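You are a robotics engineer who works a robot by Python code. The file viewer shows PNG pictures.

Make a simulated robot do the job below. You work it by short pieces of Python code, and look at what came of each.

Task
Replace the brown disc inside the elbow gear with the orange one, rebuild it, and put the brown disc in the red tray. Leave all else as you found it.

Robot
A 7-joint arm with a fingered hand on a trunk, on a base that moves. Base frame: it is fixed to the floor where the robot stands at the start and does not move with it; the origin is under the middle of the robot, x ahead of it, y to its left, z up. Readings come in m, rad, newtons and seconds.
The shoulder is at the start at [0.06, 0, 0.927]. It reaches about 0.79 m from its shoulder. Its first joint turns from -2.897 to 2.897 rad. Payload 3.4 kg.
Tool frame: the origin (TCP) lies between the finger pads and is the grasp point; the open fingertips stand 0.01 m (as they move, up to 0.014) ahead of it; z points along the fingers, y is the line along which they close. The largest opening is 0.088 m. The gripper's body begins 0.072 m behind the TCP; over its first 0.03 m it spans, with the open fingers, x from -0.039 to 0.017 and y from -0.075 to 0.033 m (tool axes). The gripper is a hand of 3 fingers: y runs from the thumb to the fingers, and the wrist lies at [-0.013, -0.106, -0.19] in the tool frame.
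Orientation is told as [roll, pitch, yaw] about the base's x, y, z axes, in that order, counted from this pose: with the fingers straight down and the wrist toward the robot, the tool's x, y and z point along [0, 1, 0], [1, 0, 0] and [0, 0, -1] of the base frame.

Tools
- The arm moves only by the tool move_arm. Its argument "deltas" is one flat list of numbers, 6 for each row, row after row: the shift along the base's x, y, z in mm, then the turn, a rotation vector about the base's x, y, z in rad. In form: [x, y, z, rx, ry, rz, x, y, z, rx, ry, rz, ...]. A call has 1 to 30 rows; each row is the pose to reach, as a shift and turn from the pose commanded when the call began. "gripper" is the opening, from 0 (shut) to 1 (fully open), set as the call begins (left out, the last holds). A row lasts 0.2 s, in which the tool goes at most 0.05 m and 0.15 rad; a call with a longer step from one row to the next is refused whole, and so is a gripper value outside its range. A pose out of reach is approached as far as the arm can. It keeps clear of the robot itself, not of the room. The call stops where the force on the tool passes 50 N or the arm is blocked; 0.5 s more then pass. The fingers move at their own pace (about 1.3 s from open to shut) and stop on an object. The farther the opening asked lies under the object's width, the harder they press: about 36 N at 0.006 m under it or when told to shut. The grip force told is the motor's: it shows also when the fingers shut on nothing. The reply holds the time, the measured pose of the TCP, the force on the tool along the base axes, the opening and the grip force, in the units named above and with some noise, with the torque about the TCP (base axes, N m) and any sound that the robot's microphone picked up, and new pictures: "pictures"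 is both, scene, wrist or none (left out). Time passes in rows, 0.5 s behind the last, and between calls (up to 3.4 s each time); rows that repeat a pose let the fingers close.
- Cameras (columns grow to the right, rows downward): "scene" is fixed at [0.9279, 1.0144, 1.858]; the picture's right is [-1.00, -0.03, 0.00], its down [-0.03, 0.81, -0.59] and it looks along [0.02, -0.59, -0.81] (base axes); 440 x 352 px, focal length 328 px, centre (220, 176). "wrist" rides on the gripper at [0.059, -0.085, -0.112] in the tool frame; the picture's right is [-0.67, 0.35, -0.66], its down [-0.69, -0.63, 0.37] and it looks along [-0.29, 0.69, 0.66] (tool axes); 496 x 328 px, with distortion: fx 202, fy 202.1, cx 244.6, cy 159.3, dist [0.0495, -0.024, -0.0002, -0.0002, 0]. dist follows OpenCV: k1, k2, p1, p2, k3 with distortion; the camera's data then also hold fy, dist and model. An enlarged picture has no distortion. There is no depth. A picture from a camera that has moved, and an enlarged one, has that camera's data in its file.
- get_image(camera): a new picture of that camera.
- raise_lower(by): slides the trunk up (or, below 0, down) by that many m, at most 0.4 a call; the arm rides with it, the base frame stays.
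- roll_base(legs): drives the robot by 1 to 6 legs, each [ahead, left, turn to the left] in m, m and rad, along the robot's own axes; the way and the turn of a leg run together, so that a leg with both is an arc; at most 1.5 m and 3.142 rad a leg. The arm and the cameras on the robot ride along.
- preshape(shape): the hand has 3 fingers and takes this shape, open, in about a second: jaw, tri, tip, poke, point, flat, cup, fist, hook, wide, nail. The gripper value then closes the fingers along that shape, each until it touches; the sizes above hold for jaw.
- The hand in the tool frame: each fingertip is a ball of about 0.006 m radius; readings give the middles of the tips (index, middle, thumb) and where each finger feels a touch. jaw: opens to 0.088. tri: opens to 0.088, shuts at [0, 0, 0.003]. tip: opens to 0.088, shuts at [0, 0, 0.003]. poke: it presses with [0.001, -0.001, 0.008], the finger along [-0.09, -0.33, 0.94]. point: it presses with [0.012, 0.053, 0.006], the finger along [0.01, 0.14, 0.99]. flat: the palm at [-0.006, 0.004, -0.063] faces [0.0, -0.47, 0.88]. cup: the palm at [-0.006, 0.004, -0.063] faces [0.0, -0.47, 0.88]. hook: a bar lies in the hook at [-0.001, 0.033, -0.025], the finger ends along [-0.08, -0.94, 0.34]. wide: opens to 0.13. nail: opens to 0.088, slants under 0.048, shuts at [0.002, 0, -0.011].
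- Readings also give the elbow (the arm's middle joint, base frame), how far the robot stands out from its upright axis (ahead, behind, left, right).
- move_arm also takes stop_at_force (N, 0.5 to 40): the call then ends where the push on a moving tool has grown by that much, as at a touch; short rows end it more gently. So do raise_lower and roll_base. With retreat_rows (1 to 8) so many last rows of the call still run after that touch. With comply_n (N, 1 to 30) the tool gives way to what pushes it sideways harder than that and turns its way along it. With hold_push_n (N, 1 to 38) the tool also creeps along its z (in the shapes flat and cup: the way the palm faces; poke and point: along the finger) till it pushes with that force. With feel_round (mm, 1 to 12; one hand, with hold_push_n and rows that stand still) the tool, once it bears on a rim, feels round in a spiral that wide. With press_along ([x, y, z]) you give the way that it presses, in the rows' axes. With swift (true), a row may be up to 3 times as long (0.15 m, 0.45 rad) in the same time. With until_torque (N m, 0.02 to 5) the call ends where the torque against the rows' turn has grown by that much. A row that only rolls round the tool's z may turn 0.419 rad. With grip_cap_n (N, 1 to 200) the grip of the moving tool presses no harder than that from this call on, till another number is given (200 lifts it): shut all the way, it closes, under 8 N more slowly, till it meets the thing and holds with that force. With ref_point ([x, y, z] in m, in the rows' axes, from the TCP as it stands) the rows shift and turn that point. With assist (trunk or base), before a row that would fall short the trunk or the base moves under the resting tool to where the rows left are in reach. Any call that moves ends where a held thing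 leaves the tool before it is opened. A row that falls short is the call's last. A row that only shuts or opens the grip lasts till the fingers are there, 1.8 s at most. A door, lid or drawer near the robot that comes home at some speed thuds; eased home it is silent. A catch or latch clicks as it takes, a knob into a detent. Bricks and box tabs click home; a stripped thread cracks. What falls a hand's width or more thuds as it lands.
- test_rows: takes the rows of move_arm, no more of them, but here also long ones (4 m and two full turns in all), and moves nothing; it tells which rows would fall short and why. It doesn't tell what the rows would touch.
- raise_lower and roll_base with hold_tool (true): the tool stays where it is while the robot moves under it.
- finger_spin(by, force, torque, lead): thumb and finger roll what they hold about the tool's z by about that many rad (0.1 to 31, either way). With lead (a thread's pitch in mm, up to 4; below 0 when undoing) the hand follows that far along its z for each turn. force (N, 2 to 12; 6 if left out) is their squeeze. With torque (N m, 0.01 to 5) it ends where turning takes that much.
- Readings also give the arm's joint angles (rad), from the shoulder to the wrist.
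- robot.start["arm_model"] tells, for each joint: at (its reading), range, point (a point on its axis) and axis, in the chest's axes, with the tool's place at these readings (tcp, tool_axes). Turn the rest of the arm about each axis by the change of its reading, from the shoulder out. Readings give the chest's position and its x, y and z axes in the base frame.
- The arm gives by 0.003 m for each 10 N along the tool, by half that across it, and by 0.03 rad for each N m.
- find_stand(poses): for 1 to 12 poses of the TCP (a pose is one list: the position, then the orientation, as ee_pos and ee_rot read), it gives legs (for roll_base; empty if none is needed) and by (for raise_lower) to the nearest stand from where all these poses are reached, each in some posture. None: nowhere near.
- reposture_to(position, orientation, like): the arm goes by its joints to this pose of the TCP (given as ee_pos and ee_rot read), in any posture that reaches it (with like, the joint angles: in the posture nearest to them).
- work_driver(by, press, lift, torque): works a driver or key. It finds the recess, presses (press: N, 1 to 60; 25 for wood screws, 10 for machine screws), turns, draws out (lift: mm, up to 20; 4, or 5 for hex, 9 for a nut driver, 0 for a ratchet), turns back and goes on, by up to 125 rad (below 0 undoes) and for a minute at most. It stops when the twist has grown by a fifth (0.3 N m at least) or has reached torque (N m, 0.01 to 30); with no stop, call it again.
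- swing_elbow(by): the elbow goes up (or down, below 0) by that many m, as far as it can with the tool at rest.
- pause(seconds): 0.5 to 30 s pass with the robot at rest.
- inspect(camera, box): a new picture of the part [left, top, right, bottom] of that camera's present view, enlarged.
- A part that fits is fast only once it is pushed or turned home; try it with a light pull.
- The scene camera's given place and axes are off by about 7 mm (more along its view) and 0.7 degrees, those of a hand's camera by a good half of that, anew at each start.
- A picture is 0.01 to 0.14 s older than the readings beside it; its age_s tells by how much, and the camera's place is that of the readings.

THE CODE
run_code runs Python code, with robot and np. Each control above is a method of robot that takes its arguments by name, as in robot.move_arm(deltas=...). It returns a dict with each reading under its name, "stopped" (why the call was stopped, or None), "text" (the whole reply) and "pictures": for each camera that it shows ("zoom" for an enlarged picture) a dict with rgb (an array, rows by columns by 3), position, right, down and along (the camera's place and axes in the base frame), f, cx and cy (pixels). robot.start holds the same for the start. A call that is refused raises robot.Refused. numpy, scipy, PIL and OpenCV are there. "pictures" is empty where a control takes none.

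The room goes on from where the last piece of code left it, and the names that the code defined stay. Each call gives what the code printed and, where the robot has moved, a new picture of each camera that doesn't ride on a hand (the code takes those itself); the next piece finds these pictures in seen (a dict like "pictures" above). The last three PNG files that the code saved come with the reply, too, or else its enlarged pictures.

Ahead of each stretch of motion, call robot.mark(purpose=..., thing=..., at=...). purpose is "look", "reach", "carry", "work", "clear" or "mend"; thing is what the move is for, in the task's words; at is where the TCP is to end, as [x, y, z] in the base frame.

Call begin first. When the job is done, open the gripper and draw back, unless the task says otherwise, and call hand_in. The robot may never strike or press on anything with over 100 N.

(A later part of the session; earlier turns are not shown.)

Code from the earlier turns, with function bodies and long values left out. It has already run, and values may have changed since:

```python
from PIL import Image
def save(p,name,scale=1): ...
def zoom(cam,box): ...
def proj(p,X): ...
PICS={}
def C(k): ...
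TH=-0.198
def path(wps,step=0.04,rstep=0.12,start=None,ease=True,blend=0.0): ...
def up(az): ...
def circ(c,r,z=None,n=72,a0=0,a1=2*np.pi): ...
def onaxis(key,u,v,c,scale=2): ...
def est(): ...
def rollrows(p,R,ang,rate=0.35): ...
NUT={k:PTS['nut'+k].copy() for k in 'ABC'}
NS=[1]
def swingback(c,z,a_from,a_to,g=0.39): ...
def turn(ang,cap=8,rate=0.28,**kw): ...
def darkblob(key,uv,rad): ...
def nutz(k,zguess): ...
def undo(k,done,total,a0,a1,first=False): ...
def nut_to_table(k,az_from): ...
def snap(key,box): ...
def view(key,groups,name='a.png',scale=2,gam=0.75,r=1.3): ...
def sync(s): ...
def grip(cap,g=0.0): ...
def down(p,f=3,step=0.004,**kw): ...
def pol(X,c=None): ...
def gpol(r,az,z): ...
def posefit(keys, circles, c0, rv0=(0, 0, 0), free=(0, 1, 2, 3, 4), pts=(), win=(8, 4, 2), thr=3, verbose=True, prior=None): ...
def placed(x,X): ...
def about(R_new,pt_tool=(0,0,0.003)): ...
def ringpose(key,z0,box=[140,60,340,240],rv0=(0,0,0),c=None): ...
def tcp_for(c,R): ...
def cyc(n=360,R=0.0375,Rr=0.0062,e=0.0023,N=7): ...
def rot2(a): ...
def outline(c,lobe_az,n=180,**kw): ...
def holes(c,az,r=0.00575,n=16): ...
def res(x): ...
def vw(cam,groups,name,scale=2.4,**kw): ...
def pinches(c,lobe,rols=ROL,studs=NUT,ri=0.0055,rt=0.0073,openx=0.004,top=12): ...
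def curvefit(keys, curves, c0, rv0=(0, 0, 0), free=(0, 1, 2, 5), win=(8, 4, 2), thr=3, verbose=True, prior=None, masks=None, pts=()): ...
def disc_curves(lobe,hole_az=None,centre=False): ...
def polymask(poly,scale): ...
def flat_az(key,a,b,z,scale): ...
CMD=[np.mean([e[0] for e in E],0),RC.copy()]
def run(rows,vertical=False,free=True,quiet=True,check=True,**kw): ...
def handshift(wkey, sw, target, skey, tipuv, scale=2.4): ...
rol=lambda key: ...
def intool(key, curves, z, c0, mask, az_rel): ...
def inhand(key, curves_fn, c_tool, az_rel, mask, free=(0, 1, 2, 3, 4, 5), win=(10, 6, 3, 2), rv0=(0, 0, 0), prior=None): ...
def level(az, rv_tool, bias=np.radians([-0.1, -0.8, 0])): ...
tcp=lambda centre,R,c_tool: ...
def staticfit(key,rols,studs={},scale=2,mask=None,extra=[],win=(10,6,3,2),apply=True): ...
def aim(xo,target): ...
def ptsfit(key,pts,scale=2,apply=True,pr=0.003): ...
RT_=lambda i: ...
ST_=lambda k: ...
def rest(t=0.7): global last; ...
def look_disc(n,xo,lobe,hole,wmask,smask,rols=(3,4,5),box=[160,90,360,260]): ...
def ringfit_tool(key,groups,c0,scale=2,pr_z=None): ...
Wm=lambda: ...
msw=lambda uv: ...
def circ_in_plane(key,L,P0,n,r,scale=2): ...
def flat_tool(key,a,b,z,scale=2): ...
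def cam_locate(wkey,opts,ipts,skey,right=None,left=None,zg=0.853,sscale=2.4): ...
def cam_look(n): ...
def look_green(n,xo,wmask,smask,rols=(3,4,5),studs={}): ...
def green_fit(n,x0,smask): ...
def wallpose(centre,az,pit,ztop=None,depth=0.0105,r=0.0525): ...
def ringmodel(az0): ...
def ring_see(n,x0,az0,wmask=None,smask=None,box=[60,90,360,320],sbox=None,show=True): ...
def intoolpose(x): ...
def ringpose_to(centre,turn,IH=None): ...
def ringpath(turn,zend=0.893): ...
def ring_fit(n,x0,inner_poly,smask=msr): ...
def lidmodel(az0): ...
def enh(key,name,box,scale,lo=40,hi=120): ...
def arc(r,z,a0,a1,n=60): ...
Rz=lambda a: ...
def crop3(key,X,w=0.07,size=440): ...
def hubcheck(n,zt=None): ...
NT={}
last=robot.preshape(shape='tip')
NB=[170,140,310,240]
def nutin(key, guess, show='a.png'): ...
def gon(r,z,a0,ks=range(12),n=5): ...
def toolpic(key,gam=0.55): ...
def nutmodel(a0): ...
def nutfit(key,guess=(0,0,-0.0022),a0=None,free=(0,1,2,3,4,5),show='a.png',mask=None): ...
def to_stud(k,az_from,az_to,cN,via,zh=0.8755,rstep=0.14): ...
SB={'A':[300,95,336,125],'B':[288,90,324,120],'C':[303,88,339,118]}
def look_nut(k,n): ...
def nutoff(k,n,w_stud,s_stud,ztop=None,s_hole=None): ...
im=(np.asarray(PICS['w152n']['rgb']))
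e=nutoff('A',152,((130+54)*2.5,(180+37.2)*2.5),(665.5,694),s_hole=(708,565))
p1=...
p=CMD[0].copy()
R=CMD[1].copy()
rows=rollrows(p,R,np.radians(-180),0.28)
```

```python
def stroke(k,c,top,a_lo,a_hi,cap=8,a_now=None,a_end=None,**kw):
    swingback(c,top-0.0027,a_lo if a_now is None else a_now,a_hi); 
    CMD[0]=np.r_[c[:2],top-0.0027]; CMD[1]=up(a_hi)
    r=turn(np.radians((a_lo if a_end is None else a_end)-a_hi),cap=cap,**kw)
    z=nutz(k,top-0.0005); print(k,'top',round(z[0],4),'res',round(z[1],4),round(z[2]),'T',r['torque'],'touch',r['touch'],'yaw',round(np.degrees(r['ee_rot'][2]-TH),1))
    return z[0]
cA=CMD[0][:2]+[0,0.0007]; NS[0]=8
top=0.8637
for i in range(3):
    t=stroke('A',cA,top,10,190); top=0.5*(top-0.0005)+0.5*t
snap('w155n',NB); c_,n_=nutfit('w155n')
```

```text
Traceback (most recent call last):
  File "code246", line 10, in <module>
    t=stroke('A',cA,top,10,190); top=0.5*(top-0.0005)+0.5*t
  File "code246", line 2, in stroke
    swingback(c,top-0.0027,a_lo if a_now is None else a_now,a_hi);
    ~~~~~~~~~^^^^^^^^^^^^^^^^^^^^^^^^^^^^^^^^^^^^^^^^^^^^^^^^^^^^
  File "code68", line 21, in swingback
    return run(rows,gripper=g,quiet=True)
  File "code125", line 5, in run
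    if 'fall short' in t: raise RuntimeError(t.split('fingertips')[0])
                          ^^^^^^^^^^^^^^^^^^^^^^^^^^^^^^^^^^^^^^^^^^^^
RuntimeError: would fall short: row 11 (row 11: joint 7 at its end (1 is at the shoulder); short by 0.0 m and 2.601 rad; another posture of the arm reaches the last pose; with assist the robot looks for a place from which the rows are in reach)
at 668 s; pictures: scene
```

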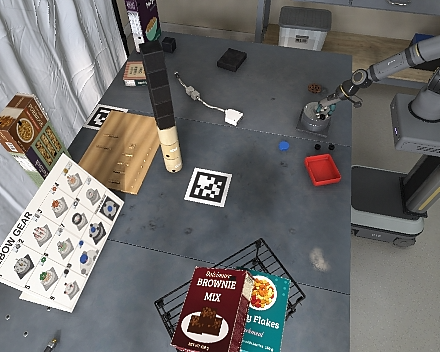

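```python
print(last['text'].split('joints allow')[1][:60])
for i in range(3):
    t=stroke('A',cA,top,10,188); top=0.5*(top-0.0005)+0.5*t
snap('w155n',NB); c_,n_=nutfit('w155n')
```

```text
a turn about the tool's z of: [0.0, -6.109]
trunk travel le
  t 670.4 F [0.0, 0.1, 1.1] w 0.0327 f 0.0 at [ 0.5301 -0.0269  0.8591] dev [ 3.1 -0.3 -1.9]  []
  t 674.2 F [2.1, 1.2, -0.6] w 0.0185 f 7.9 at [ 0.5294 -0.0277  0.8598] dev [ 2.3 -1.2 -1.2]  []
A top 0.8632 res 0.0003 141 T [0.04, -0.02, -0.02] touch [[0.0002, 0.0123, 0.0026], None, [-0.0001, -0.0131, 0.0018]] yaw 9.8
  t 677.9 F [0.0, 0.2, 0.1] w 0.0364 f 0.0 at [ 0.5291 -0.0283  0.8596] dev [ 2.  -1.8 -0.9]  []
  t 682.3 F [-1.7, 2.2, 1.2] w 0.0219 f 7.8 at [ 0.5282 -0.0264  0.8597] dev [ 1.1  0.1 -0.9]  []
A top 0.8627 res 0.0003 140 T [0.01, 0.01, 0.01] touch [[0.0002, 0.0128, 0.0041], None, [0.0014, -0.0119, 0.0021]] yaw 9.9
  t 686.0 F [-0.2, -0.1, -0.7] w 0.0345 f 0.1 at [ 0.5288 -0.0282  0.8588] dev [ 1.7 -1.6 -1.2]  []
  t 689.8 F [-0.9, 4.2, -0.3] w 0.0201 f 8.4 at [ 0.5286 -0.0269  0.8591] dev [ 1.5 -0.4 -0.9]  []
A top 0.8622 res 0.0002 147 T [0.0, 0.03, 0.03] touch [[0.0, 0.0137, 0.0024], None, [0.0008, -0.0132, 0.0029]] yaw 9.9
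w155n top centre in tool mm [-0.24 -1.36 -2.11] axis in tool deg [-1.44  0.3 ] az 9.1 score 72.3
at 690 s; pictures: scene, a.png
```

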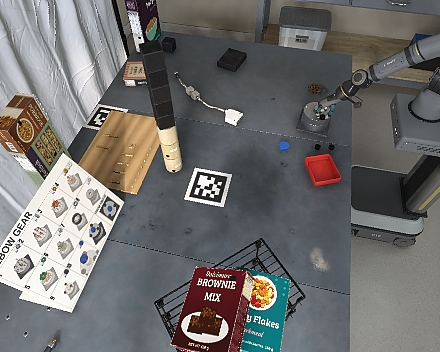

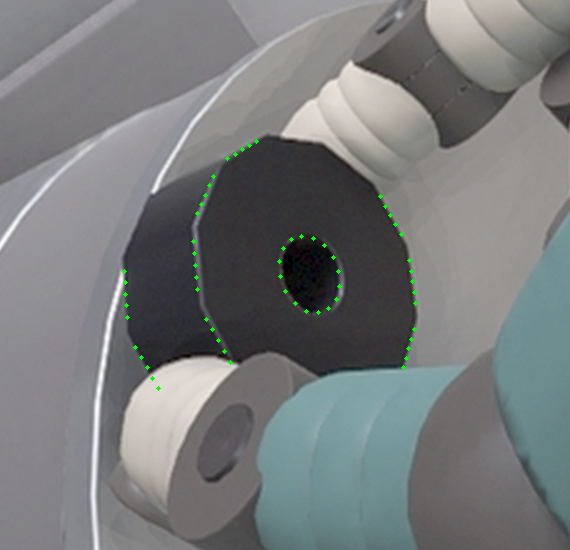

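```python
for key in ['s_17','s_24','s_25','s_27','s_28','s_gear']:
    out=[]
    for k in 'ABC':
        try:
            cam=C(key); sc=cam['f']/C('s_n')['f']; uv=proj(cam,np.r_[NUT[k][:2],0.8597])[0]
            a=darkblob(key,uv,13*sc); X,e=onaxis(key,a[0],a[1],NUT[k],1); out.append((k,round(X[2]+0.00035,4),round(e,4),round(a[2]/sc**2)))
        except Exception as ex: out.append((k,str(ex)[:20]))
    print(key,out)
cA=cA+[0,0.0005]
for i in range(3):
    t=stroke('A',cA,top,10,188); top=0.5*(top-0.0005)+0.5*t
```

```text
s_17 [('A', np.float64(0.8604), np.float64(0.0003), 132), ('B', np.float64(0.8603), np.float64(0.0006), 127), ('C', np.float64(0.8605), np.float64(0.0002), 112)]
s_24 [('A', np.float64(0.8577), np.float64(0.0016), 238), ('B', np.float64(0.8602), np.float64(0.0001), 133), ('C', np.float64(0.8629), np.float64(0.0085), 187)]
s_25 [('A', np.float64(0.8622), np.float64(0.0003), 151), ('B', np.float64(0.8602), np.float64(0.0002), 133), ('C', np.float64(0.8506), np.float64(0.0069), 72)]
s_27 [('A', np.float64(0.8626), np.float64(0.0003), 141), ('B', np.float64(0.8602), np.float64(0.0001), 132), ('C', np.float64(0.8693), np.float64(0.0024), 193)]
s_28 [('A', np.float64(0.8626), np.float64(0.0002), 141), ('B', np.float64(0.8602), np.float64(0.0001), 132), ('C', np.float64(0.8686), np.float64(0.0016), 285)]
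s_gear [('A', np.float64(0.8602), np.float64(0.0001), 140), ('B', np.float64(0.8603), np.float64(0.0002), 124), ('C', np.float64(0.8603), np.float64(0.0001), 114)]
  t 693.3 F [-0.3, 0.3, -1.0] w 0.0353 f 0.0 at [ 0.5289 -0.0275  0.8591] dev [ 1.9 -1.4 -0.4]  []
  t 697.7 F [0.9, 1.0, 0.7] w 0.0224 f 7.8 at [ 0.527  -0.0272  0.8578] dev [-0.1 -1.2 -1.7]  []
A top 0.8618 res 0.0003 138 T [0.02, 0.01, 0.02] touch [[-0.0005, 0.0123, 0.0027], None, [-0.0005, -0.0118, 0.0024]] yaw 10.1
  t 701.3 F [0.6, 0.2, 0.3] w 0.0333 f 0.1 at [ 0.528  -0.0275  0.8578] dev [ 1.  -1.5 -1.2]  []
  t 705.4 F [-0.4, -0.1, -0.5] w 0.021 f 8.3 at [ 0.5295 -0.0279  0.8573] dev [ 2.4 -1.9 -1.8]  []
A top 0.8612 res 0.0003 149 T [-0.05, -0.03, 0.05] touch [[-0.0007, 0.0117, 0.0024], None, [0.0001, -0.0132, 0.0025]] yaw 9.9
  t 709.1 F [0.9, -0.9, 0.0] w 0.0344 f 0.1 at [ 0.5287 -0.0272  0.8577] dev [ 1.7 -1.1 -0.9]  []
  t 712.9 F [3.2, 2.7, -1.1] w 0.0209 f 7.8 at [ 0.5288 -0.0267  0.857 ] dev [ 1.7 -0.7 -1.5]  []
A top 0.8607 res 0.0003 141 T [0.0, -0.01, 0.01] touch [[-0.001, 0.0132, 0.0044], None, [-0.0004, -0.0134, 0.0019]] yaw 9.5
at 713 s; pictures: scene, 1152_zoom.png, 1159_zoom.png, 1166_zoom.png
```

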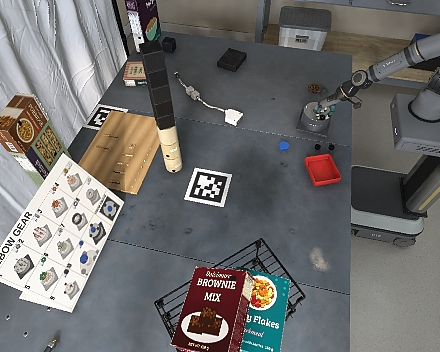

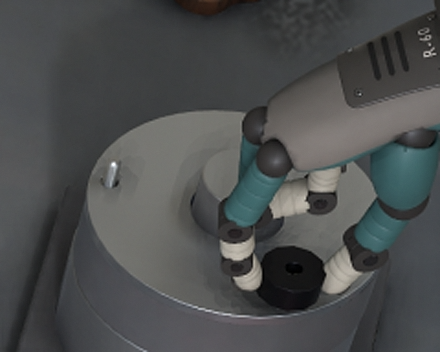

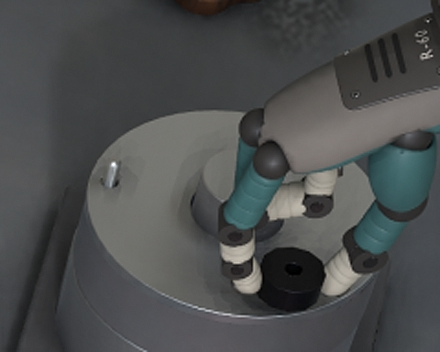

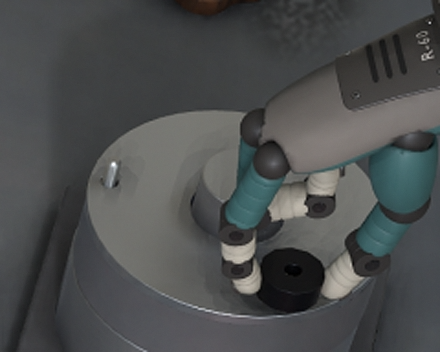

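```python
t=stroke('A',cA,top,10,188,cap=15,rate=0.2,until_torque=0.15)
print(last['text'])
snap('w156n',NB); c_,n_=nutfit('w156n')
```

```text
t 716.5 F [-0.7, -0.5, -0.1] w 0.034 f 0.0 at [ 0.5284 -0.0262  0.8558] dev [ 1.4 -0.1 -2.3]  []
  t 721.3 F [1.1, -3.7, -1.5] w 0.0194 f 15.3 at [ 0.529  -0.0295  0.8563] dev [ 1.9 -3.5 -1.8]  []
A top 0.8602 res 0.0003 146 T [-0.05, -0.01, 0.02] touch [[0.002, 0.0124, 0.0024], None, [0.0027, -0.0141, 0.0019]] yaw 9.7
time: 721.3
ee_pos: [0.5277, -0.0302, 0.8552]
ee_rot: [0.002, 0.001, -0.028]
force: [1.1, -3.7, -1.5]
torque: [-0.05, -0.01, 0.02]
grip_width: 0.0194
finger_force: 15.3
shape: tip
fingertips: [[0.0015, 0.0145, 0.0034], [-0.0066, -0.001, -0.0496], [0.0013, -0.0168, 0.0017]]
touch: [[0.002, 0.0124, 0.0024], -, [0.0027, -0.0141, 0.0019]]
joint angles: [-0.958, 0.445, -0.768, 2.121, -1.74, -0.199, 1.995]
elbow: [0.1944, 0.0121, 1.2543]
joints allow a turn about the tool's z of: [0.0, -6.109]
trunk travel left (down, up): [-0.502, 0.088]
robot x, y, heading: [0.0246, -0.0588, -0.19]
stands out: [0.531, 0.261, 0.269, 0.266]
chest position: [0.0229, -0.0523, 1.0283]
chest axes: [[0.9822, -0.1878, -0.0003], [0.1878, 0.9822, -0.0005], [0.0003, 0.0005, 1.0]]
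stops so far: 1, the hardest at 76 N
w156n top centre in tool mm [ 2.66 -2.52 -3.87] axis in tool deg [0.94 2.39] az 20.1 score 68.3
at 721 s; pictures: scene, a.png
```

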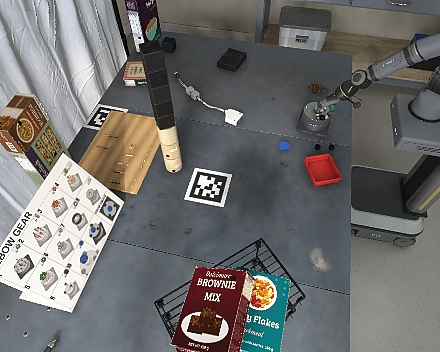

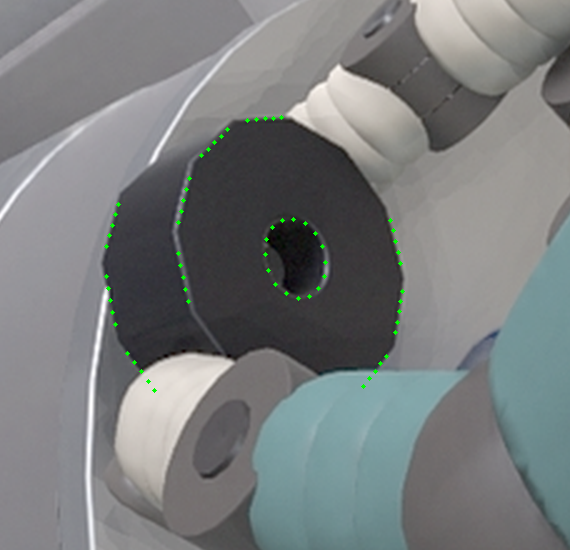

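```python
top=0.8602
swingback(cA,top-0.0022,10,130); CMD[0]=np.r_[cA,top-0.0022]; CMD[1]=up(130)
snap('w157n',NB); c_,n_=nutfit('w157n',show='b.png')
r=turn(np.radians(-120),cap=15,rate=0.15,until_torque=0.12)
print(last['text']); print(nutz('A',0.860))
snap('w158n',NB); c_,n_=nutfit('w158n')
```

```text
t 725.3 F [-0.3, -0.2, -0.3] w 0.0334 f 0.1 at [ 0.5299 -0.0275  0.8574] dev [ 2.9 -1.5 -0.6]  []
w157n top centre in tool mm [ 1.09 -1.36 -3.61] axis in tool deg [0.54 0.34] az 15.9 score 67.2
  t 729.9 F [0.7, -2.5, 0.1] w 0.0177 f 15.4 at [ 0.5277 -0.0275  0.8572] dev [ 0.6 -1.5 -0.8] STOP stopped in row 16: the torque grew by the amount asked; the commanded  []
time: 729.9
ee_pos: [0.5274, -0.0283, 0.8559]
ee_rot: [-0.002, 0.005, -0.021]
force: [0.7, -2.5, 0.1]
torque: [0.03, -0.04, 0.1]
grip_width: 0.0177
finger_force: 15.4
shape: tip
fingertips: [[0.0, 0.0152, 0.0036], [-0.0071, -0.002, -0.0492], [-0.0018, -0.0159, 0.0019]]
touch: [[0.001, 0.012, 0.0038], -, [-0.0001, -0.0134, 0.0026]]
joint angles: [-0.949, 0.44, -0.756, 2.117, -1.78, -0.195, 2.023]
elbow: [0.1921, 0.0112, 1.2514]
joints allow a turn about the tool's z of: [0.0, -5.934]
trunk travel left (down, up): [-0.502, 0.088]
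robot x, y, heading: [0.0247, -0.0588, -0.19]
stands out: [0.53, 0.261, 0.269, 0.266]
chest position: [0.0223, -0.0512, 1.0285]
chest axes: [[0.9822, -0.1877, 0.0], [0.1877, 0.9822, -0.0005], [0.0001, 0.0005, 1.0]]
stops so far: 1, the hardest at 76 N
stopped in row 16: the torque grew by the amount asked; the commanded pose is now the measured one
(np.float64(0.8599966527216961), np.float64(0.0003061536484536822), np.float32(141.30008))
w158n top centre in tool mm [ 1.37 -1.95 -2.38] axis in tool deg [-1.02  0.5 ] az 24.9 score 70.6
at 730 s; pictures: scene, b.png, a.png
```

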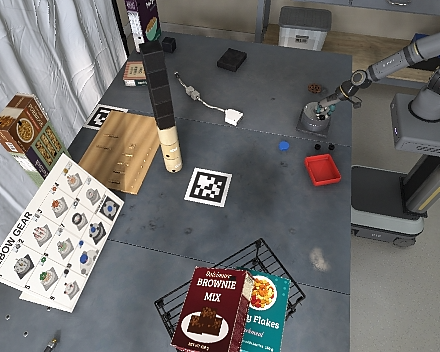

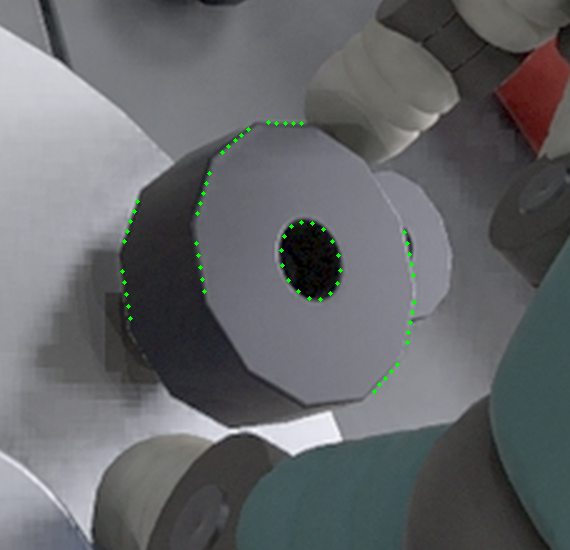

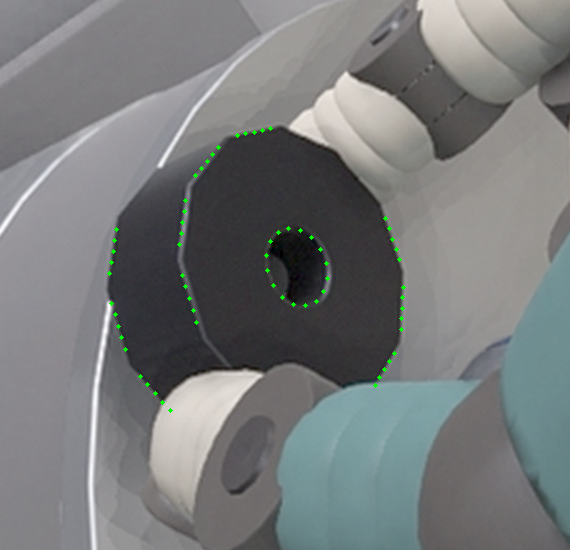

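```python
CMD[0]=np.r_[cA,0.8578]; a_now=np.degrees(last['ee_rot'][2]-TH); CMD[1]=up(a_now); NS[0]=8
top=0.8600
swingback(cA,top-0.0022,a_now,70); CMD[0]=np.r_[cA,top-0.0022]; CMD[1]=up(70)
snap('w159n',NB); c_,n_=nutfit('w159n',show='b.png')
r=turn(np.radians(-55),cap=20,rate=0.1,until_torque=0.2)
print(last['text']); print(nutz('A',0.860))
snap('w160n',NB); c_,n_=nutfit('w160n')
```

```text
t 732.4 F [0.3, -1.1, 0.3] w 0.0362 f 0.0 at [ 0.5284 -0.0283  0.8569] dev [ 1.4 -2.3 -0.9]  []
w159n top centre in tool mm [ 1.06 -0.76 -2.23] axis in tool deg [-1.18  0.17] az -4.9 score 73.8
  t 736.2 F [0.6, 0.3, -0.1] w 0.0178 f 19.8 at [ 0.5294 -0.03    0.8572] dev [ 2.3 -3.9 -0.6] STOP stopped in row 10: the torque grew by the amount asked; the commanded  []
time: 736.2
ee_pos: [0.5287, -0.0295, 0.8577]
ee_rot: [0.001, 0.003, 0.311]
force: [0.6, 0.3, -0.1]
torque: [0.0, 0.02, 0.23]
grip_width: 0.0178
finger_force: 19.8
shape: tip
fingertips: [[0.0003, 0.0156, 0.0033], [-0.0076, -0.0024, -0.0493], [-0.0005, -0.0157, 0.0021]]
touch: [[-0.0005, 0.0131, 0.0026], -, [0.0011, -0.013, 0.0017]]
joint angles: [-0.721, 0.429, -0.62, 2.077, -1.682, -0.41, 1.557]
elbow: [0.2087, -0.0114, 1.2532]
joints allow a turn about the tool's z of: [0.349, -5.76]
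trunk travel left (down, up): [-0.502, 0.088]
robot x, y, heading: [0.0247, -0.0588, -0.19]
stands out: [0.533, 0.261, 0.269, 0.266]
chest position: [0.0223, -0.0511, 1.0285]
chest axes: [[0.9822, -0.1877, 0.0], [0.1877, 0.9822, -0.0006], [0.0001, 0.0006, 1.0]]
stops so far: 1, the hardest at 76 N
stopped in row 10: the torque grew by the amount asked; the commanded pose is now the measured one
(np.float64(0.8599676596032779), np.float64(0.0003252457966735463), np.float32(138.24042))
w160n top centre in tool mm [ 1.69 -1.93 -2.26] axis in tool deg [-0.17  0.98] az 8.6 score 71.2
at 736 s; pictures: scene, b.png, a.png
```

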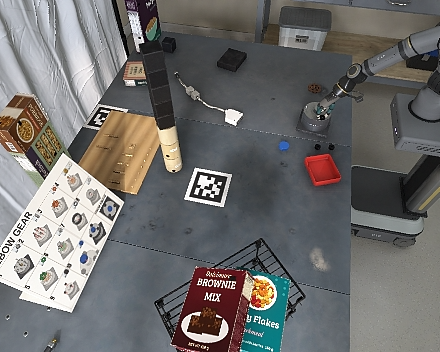

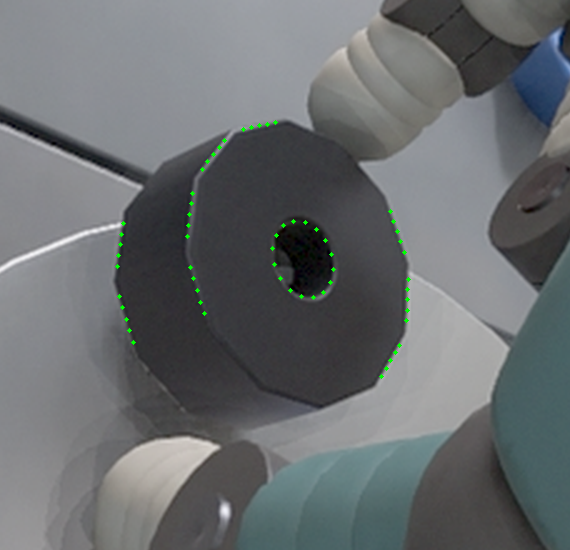

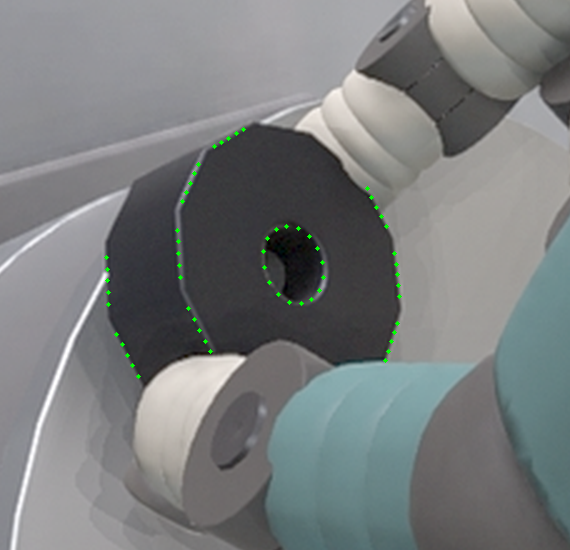

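```python
def to_table(k,via,az=45,g=0.43):
    p0,R0_=CMD[0].copy(),CMD[1].copy(); pa=np.r_[NT[k][:2]+[0.0005,0.0003],0.7757]; R=up(az)
    robot.mark(purpose='clear',thing='thumb nut',at=[float(p0[0]),float(p0[1]),0.88])
    run([(p0,R0_),(p0,R0_),(p0+[0,0,0.004],R0_),(p0+[0,0,0.014],R0_)],gripper=g,free=False)
    robot.mark(purpose='reach',thing='next thumb nut',at=[float(v) for v in pa])
    rows=path(via+[(pa+[0,-0.004,0.06],R),(pa+[0,0,0.03],R)],0.035,0.14)+[(pa+[0,0,z],R) for z in (0.019,0.011,0.005,0.002,0.0,0.0)]
    print(len(rows)); run(rows)
to_table('C',[(np.array([0.531,-0.012,0.884]),up(33)),(np.array([0.538,0.040,0.872]),up(42))])
snap('w161n',NB); c_,n_=nutfit('w161n')
PICS['s161']=zoom('scene',[296,128,336,160]); view('s161',[circ(NT['C'],0.013,n=24)],'b.png',2,r=1)
```

```text
t 738.6 F [-0.2, 0.1, -0.8] w 0.0374 f 0.0 at [ 0.5287 -0.029   0.8721] dev [-0.6  1.   0.9]  []
12
  t 741.1 F [-0.6, -0.7, 0.1] w 0.0374 f 0.0 at [0.5423 0.0711 0.7751] dev [-0.1  1.7 -0.6]  []
w161n top centre in tool mm [-1.64 -2.49 -2.4 ] axis in tool deg [-1.38  0.47] az -13.6 score 75.1
at 741 s; pictures: scene, a.png, b.png
```

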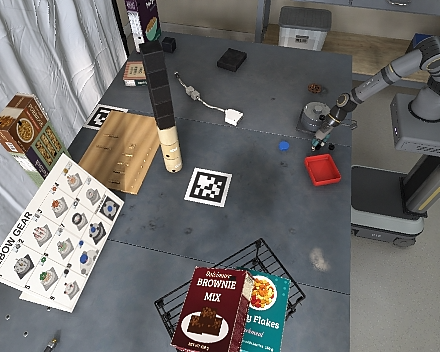

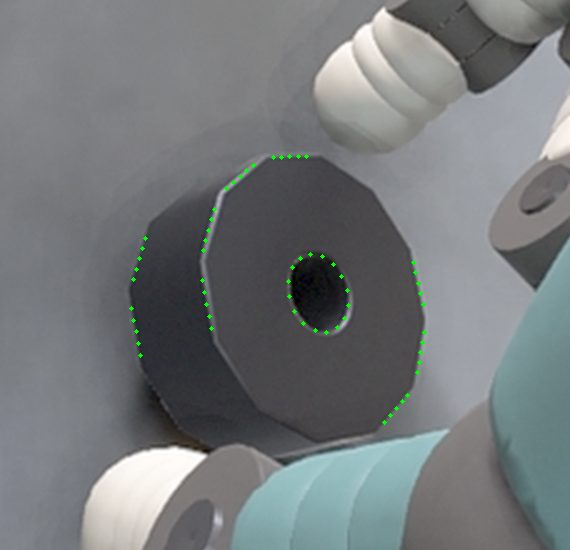

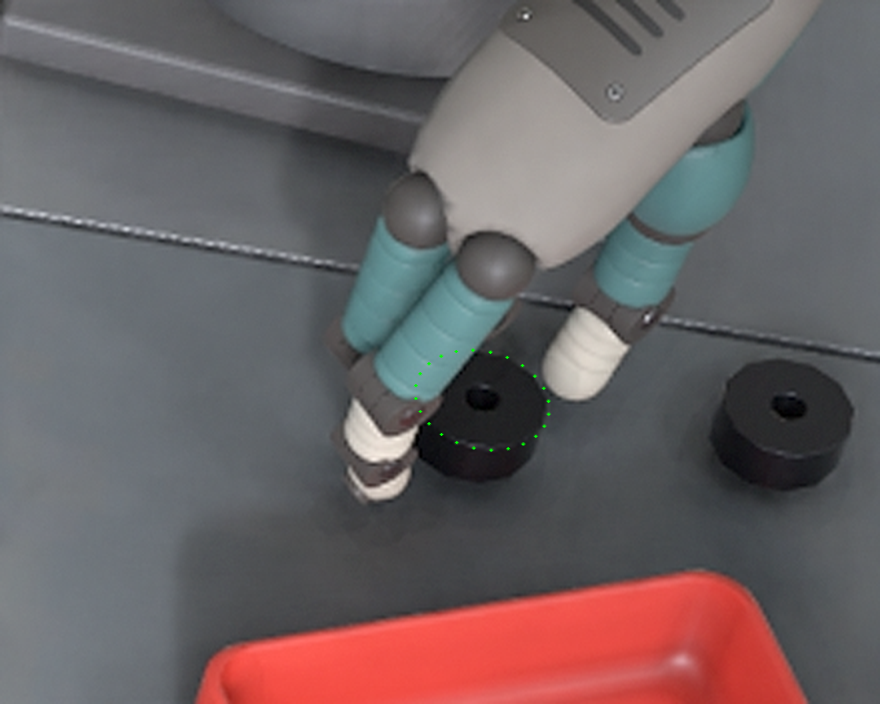

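```python
def pick_nut(c_,name,k,n):
    R=CMD[1].copy(); d=np.array([c_[0]+0.0001,c_[1]+0.0013,0])
    if np.linalg.norm(d)>0.0009: run([(CMD[0]+R@d,R)],free=False)
    grip(8)
    robot.mark(purpose='carry',thing=name,at=[float(NUT[k][0]),float(NUT[k][1]),0.861])
    p0=CMD[0].copy(); run([(p0+[0,0,dz],R) for dz in (0.004,0.012,0.025)],free=False)
    snap('w%dn'%n,NB); return nutfit('w%dn'%n)
cN,nN=pick_nut(c_,'second thumb nut','C',162)
```

```text
t 741.6 F [-0.6, -0.8, -0.3] w 0.0374 f 0.0 at [0.5426 0.0692 0.7743] dev [ 0.4  0.9 -1.1]  []
  t 743.1 F [-0.3, -0.6, -0.3] w 0.0205 f 8.2 at [0.5427 0.0692 0.7742] dev [ 0.5  0.9 -1.2]  ['mean force: [0.03, 0.07, 0.03]']
    ['fingertips: [[0.0005, 0.0159, 0.0035], [-0.007, -0.0023, -0.0442], [-0.0001, -0.0174, 0.0028]]', 'touch: [[-0.0001, 0.0132, 0.0032], -, [-0.0003, -0.0128, 0.0037]]']
  t 744.2 F [0.3, -0.4, -0.4] w 0.0203 f 8.8 at [0.5429 0.0674 0.8001] dev [ 0.7 -0.9 -0.3]  []
w162n top centre in tool mm [-0.88 -1.47 -3.36] axis in tool deg [-0.59 -0.55] az -7.5 score 72.0
at 744 s; pictures: scene, a.png
```

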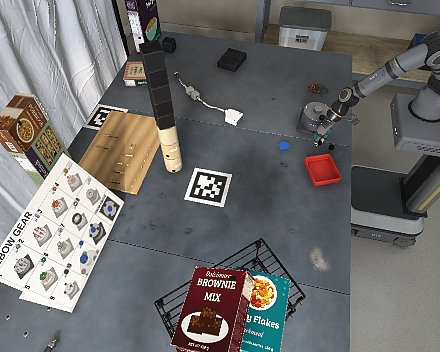

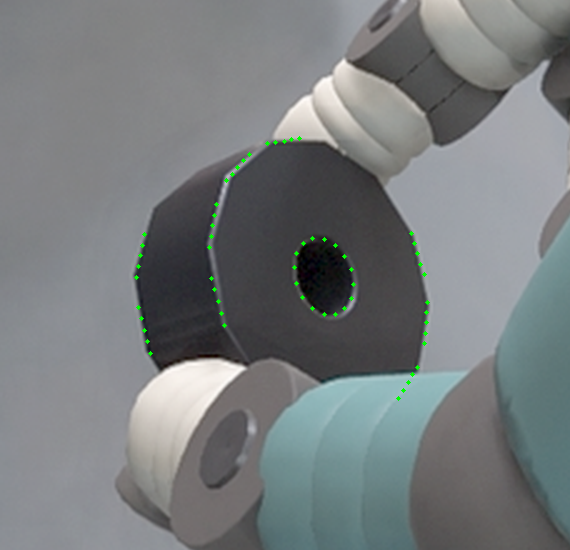

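```python
def to_stud(k,az_from,az_to,cN,via,zh=0.8755,rstep=0.14,bias=(0,0)):
    R=up(az_to); ph=np.r_[NUT[k][:2]+np.array(bias),zh]-np.r_[(R@cN)[:2],0]
    P=[CMD[0].copy()]+[np.array(v,float) for v in via]+[ph+[0,0,0.010]]
    s=np.r_[0,np.cumsum([np.linalg.norm(P[i+1]-P[i]) for i in range(len(P)-1)])]; s/=s[-1]
    wps=[(P[i],up(az_from+(az_to-az_from)*s[i])) for i in range(1,len(P))]
    rows=path(wps,0.035,rstep)+[(ph+[0,0,0.005],R),(ph+[0,0,0.001],R),(ph,R)]
    print(len(rows)); run(rows); rest(0.5)
to_stud('C',45,188,cN,[(0.535,0.055,0.848),(0.518,0.012,0.886),(0.502,-0.075,0.893)],bias=(0.0015,-0.0005))
look_nut('C',163); cN,nN=nutfit('w163n'); print(est()[0]-CMD[0])
im=(np.asarray(PICS['w163n']['rgb'])); Image.fromarray(im).crop((130,180,230,250)).resize((1000,700),Image.LANCZOS).save('b.png')
```

```text
22
  t 749.1 F [0.5, -0.6, -0.1] w 0.0203 f 7.8 at [ 0.5    -0.1143  0.8756] dev [-0.2  0.7  0.1]  []
w163n top centre in tool mm [-0.2  -2.42 -4.79] axis in tool deg [ 0.92 -1.58] az 10.4 score 74.2
[-0.0002  0.0006  0.0001]
at 750 s; pictures: scene, c.png, a.png, b.png
```

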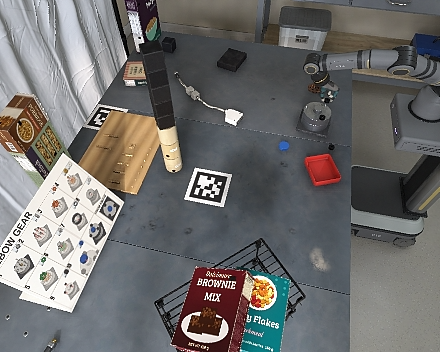

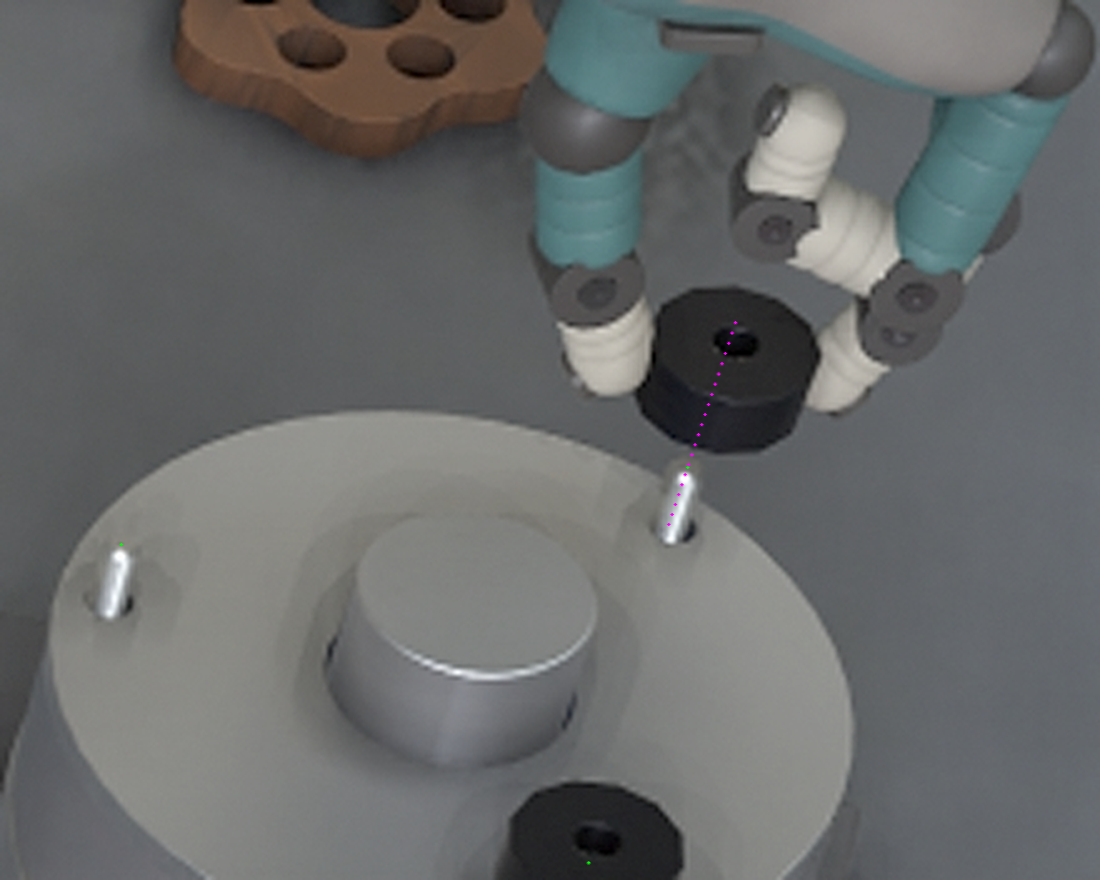

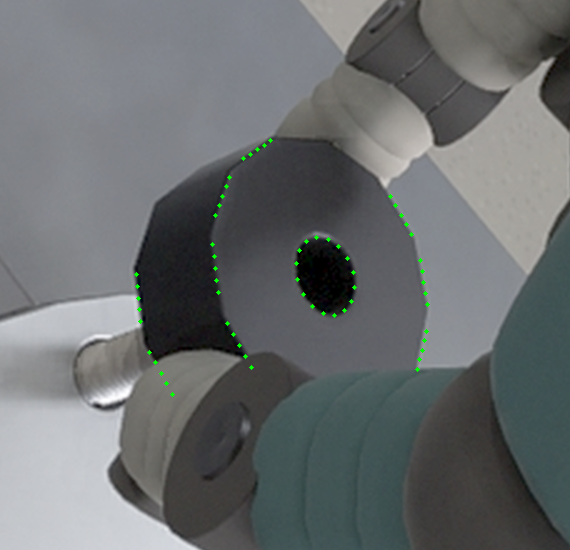

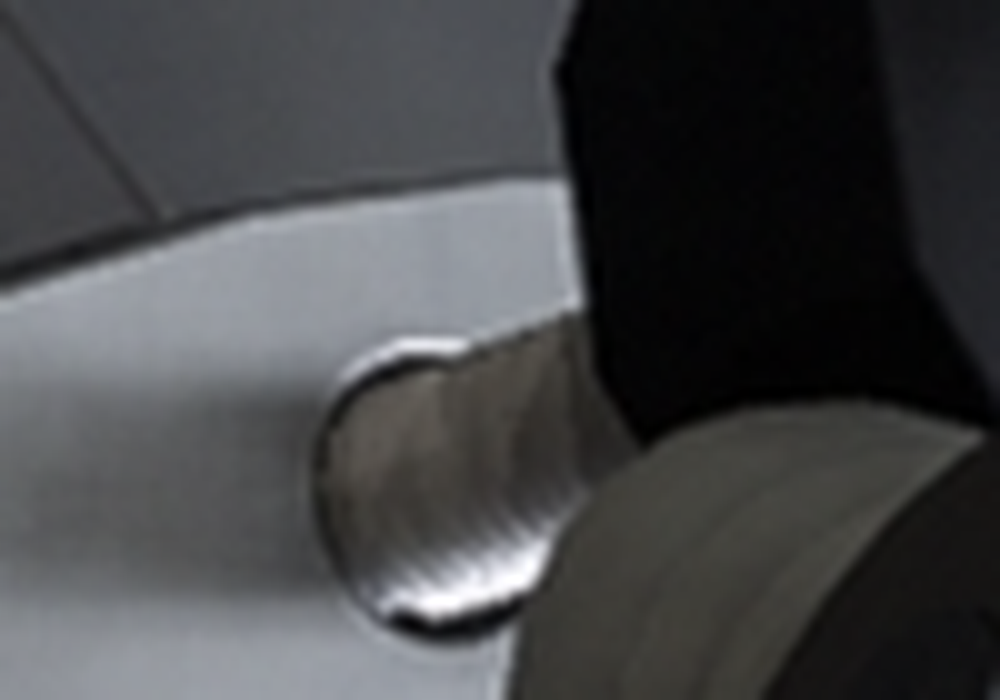

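```python
e=nutoff('C',163,(177.2*2.5,228.2*2.5),(676,505),ztop=CMD[0][2]+0.0036,s_hole=(735,343))
if np.linalg.norm(e)<0.002:
    R=CMD[1].copy(); p1=CMD[0]+np.r_[-0.9*e,0]; NS[0]=8
    rows=[(p1+[0,0,-dz],R) for dz in np.arange(0.001,0.0195,0.002)]
    run(rows,vertical=True,free=False,stop_at_force=2.5); print(last['touch'],last['torque'])
    look_nut('C',164); cN,nN=nutfit('w164n'); print(nutz('C',0.864))
```

```text
normals [[-0.66 -0.75]
 [ 0.94 -0.35]] dist mm [ 1.72 -0.99] offset mm [-1.45 -1.03] scene hole [736.4 344.3]
top z by scene 0.879 [np.float64(5.627172780892359e-05), np.float64(5.627172780881004e-05)]
  t 751.6 F [0.1, 1.3, 1.1] w 0.0224 f 7.7 at [ 0.5015 -0.112   0.8673] dev [ 0.1  1.8 10.8] STOP stopped in row 8: the force on the tool changed by as much as was aske []
[[-0.0003, 0.0121, 0.0029], None, [-0.0001, -0.0134, 0.002]] [0.01, -0.01, 0.02]
w164n top centre in tool mm [-0.97 -3.8  -5.4 ] axis in tool deg [0.1  0.41] az 8.5 score 73.1
(np.float64(0.8705429756924178), np.float64(0.0013167840089500025), np.float32(130.80504))
at 752 s; pictures: scene, b.png, c.png, a.png
```

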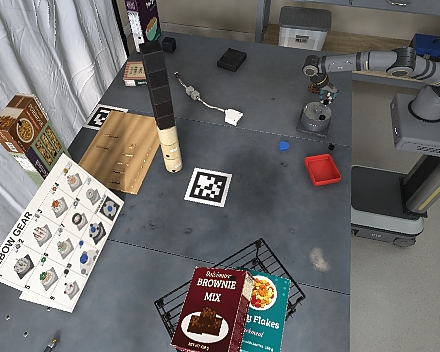

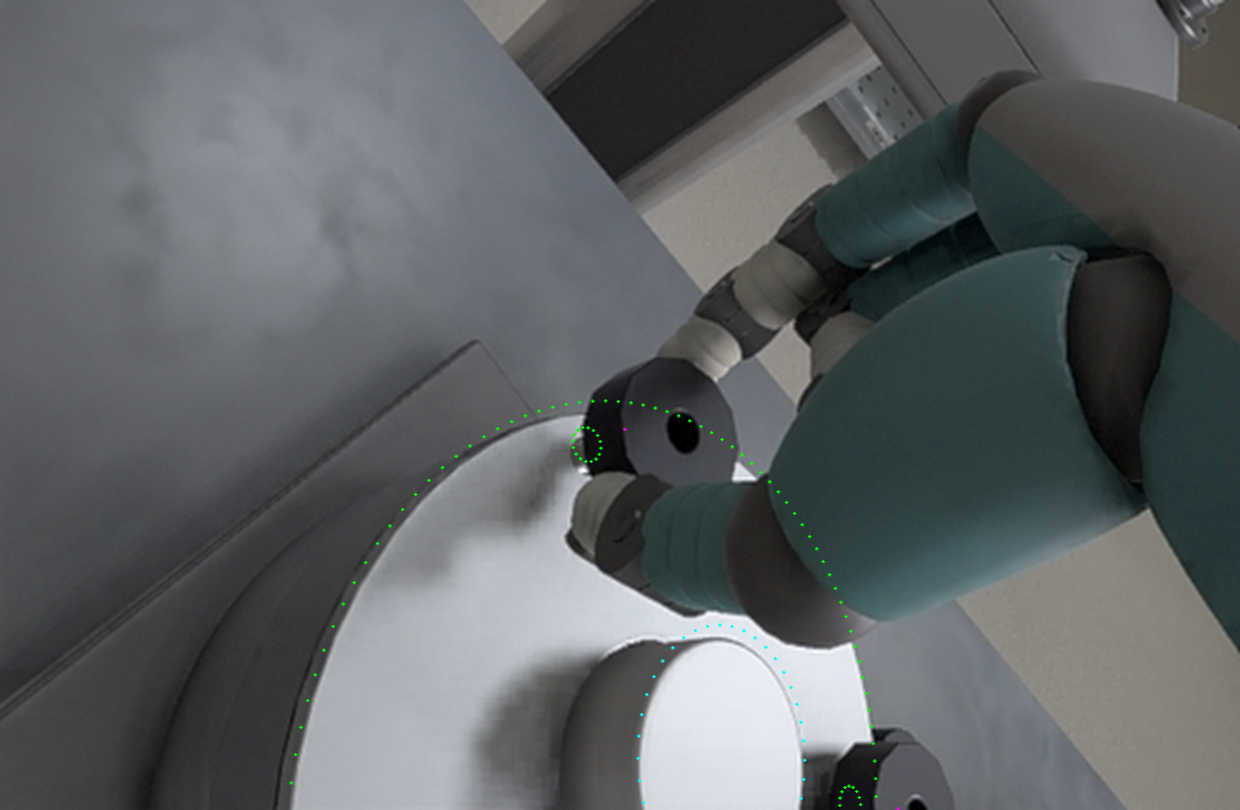

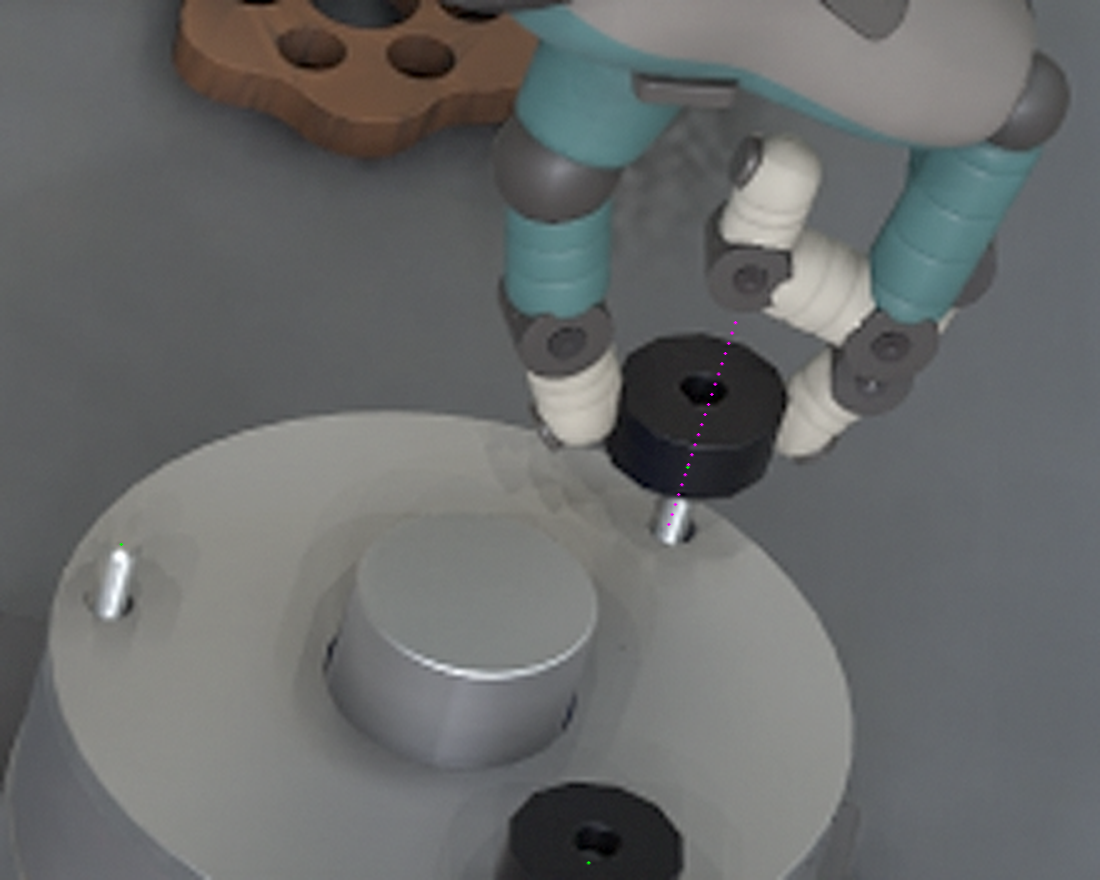

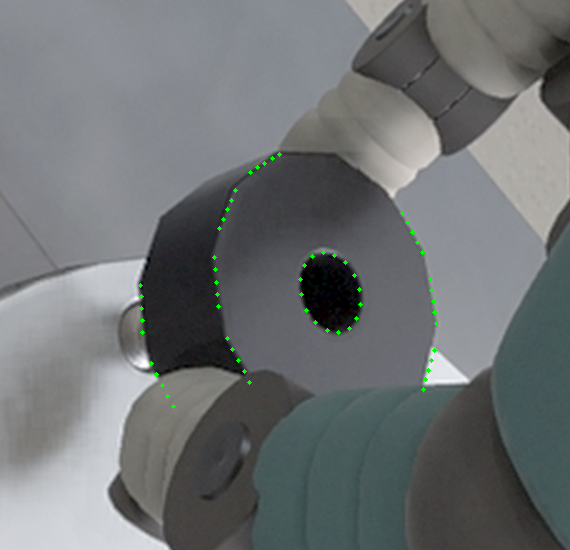

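```python
e=nutoff('C',164,(477,535),(676,505),ztop=0.8712,s_hole=(703,390))
im=(np.asarray(PICS['w164n']['rgb'])); Image.fromarray(im).crop((150,180,250,250)).resize((1000,700),Image.LANCZOS).save('b.png')
```

```text
normals [[-0.64 -0.77]
 [ 0.94 -0.35]] dist mm [-1.87  1.38] offset mm [1.82 0.92] scene hole [703.7 391.6]
top z by scene 0.8714 [np.float64(5.629116041645574e-05), np.float64(5.629116041641164e-05)]
at 752 s; pictures: b.png
```

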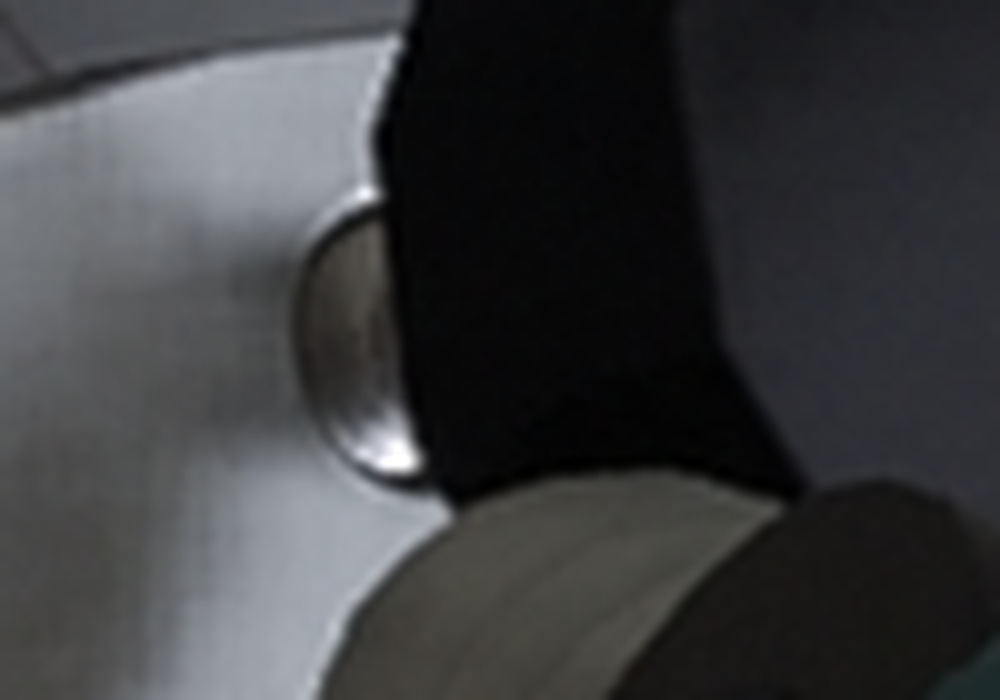

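```python
p=CMD[0].copy(); R=CMD[1].copy()
rows=[(p+np.r_[-e*f_,0],R) for f_ in (0.3,0.6,0.85,1.0,1.0,1.0,1.0,1.0)]
run(rows,free=False,hold_push_n=2); CMD[0]=np.r_[rows[-1][0][:2],CMD[0][2]]; CMD[1]=R; NS[0]=8
look_nut('C',165); cN,nN=nutfit('w165n'); print(nutz('C',CMD[0][2]+0.004))
```

```text
t 753.6 F [0.1, 1.9, -0.1] w 0.0226 f 7.7 at [ 0.5004 -0.1137  0.8623] dev [ 0.8  1.1 -5. ]  ['mean force: [-0.13, -0.03, 0.08]']
w165n top centre in tool mm [-1.28 -3.5  -4.84] axis in tool deg [0.9  0.39] az 6.8 score 72.0
(np.float64(0.866693685868768), np.float64(5.146999235140665e-05), np.float32(128.10849))
at 754 s; pictures: scene, b.png, c.png, a.png
```

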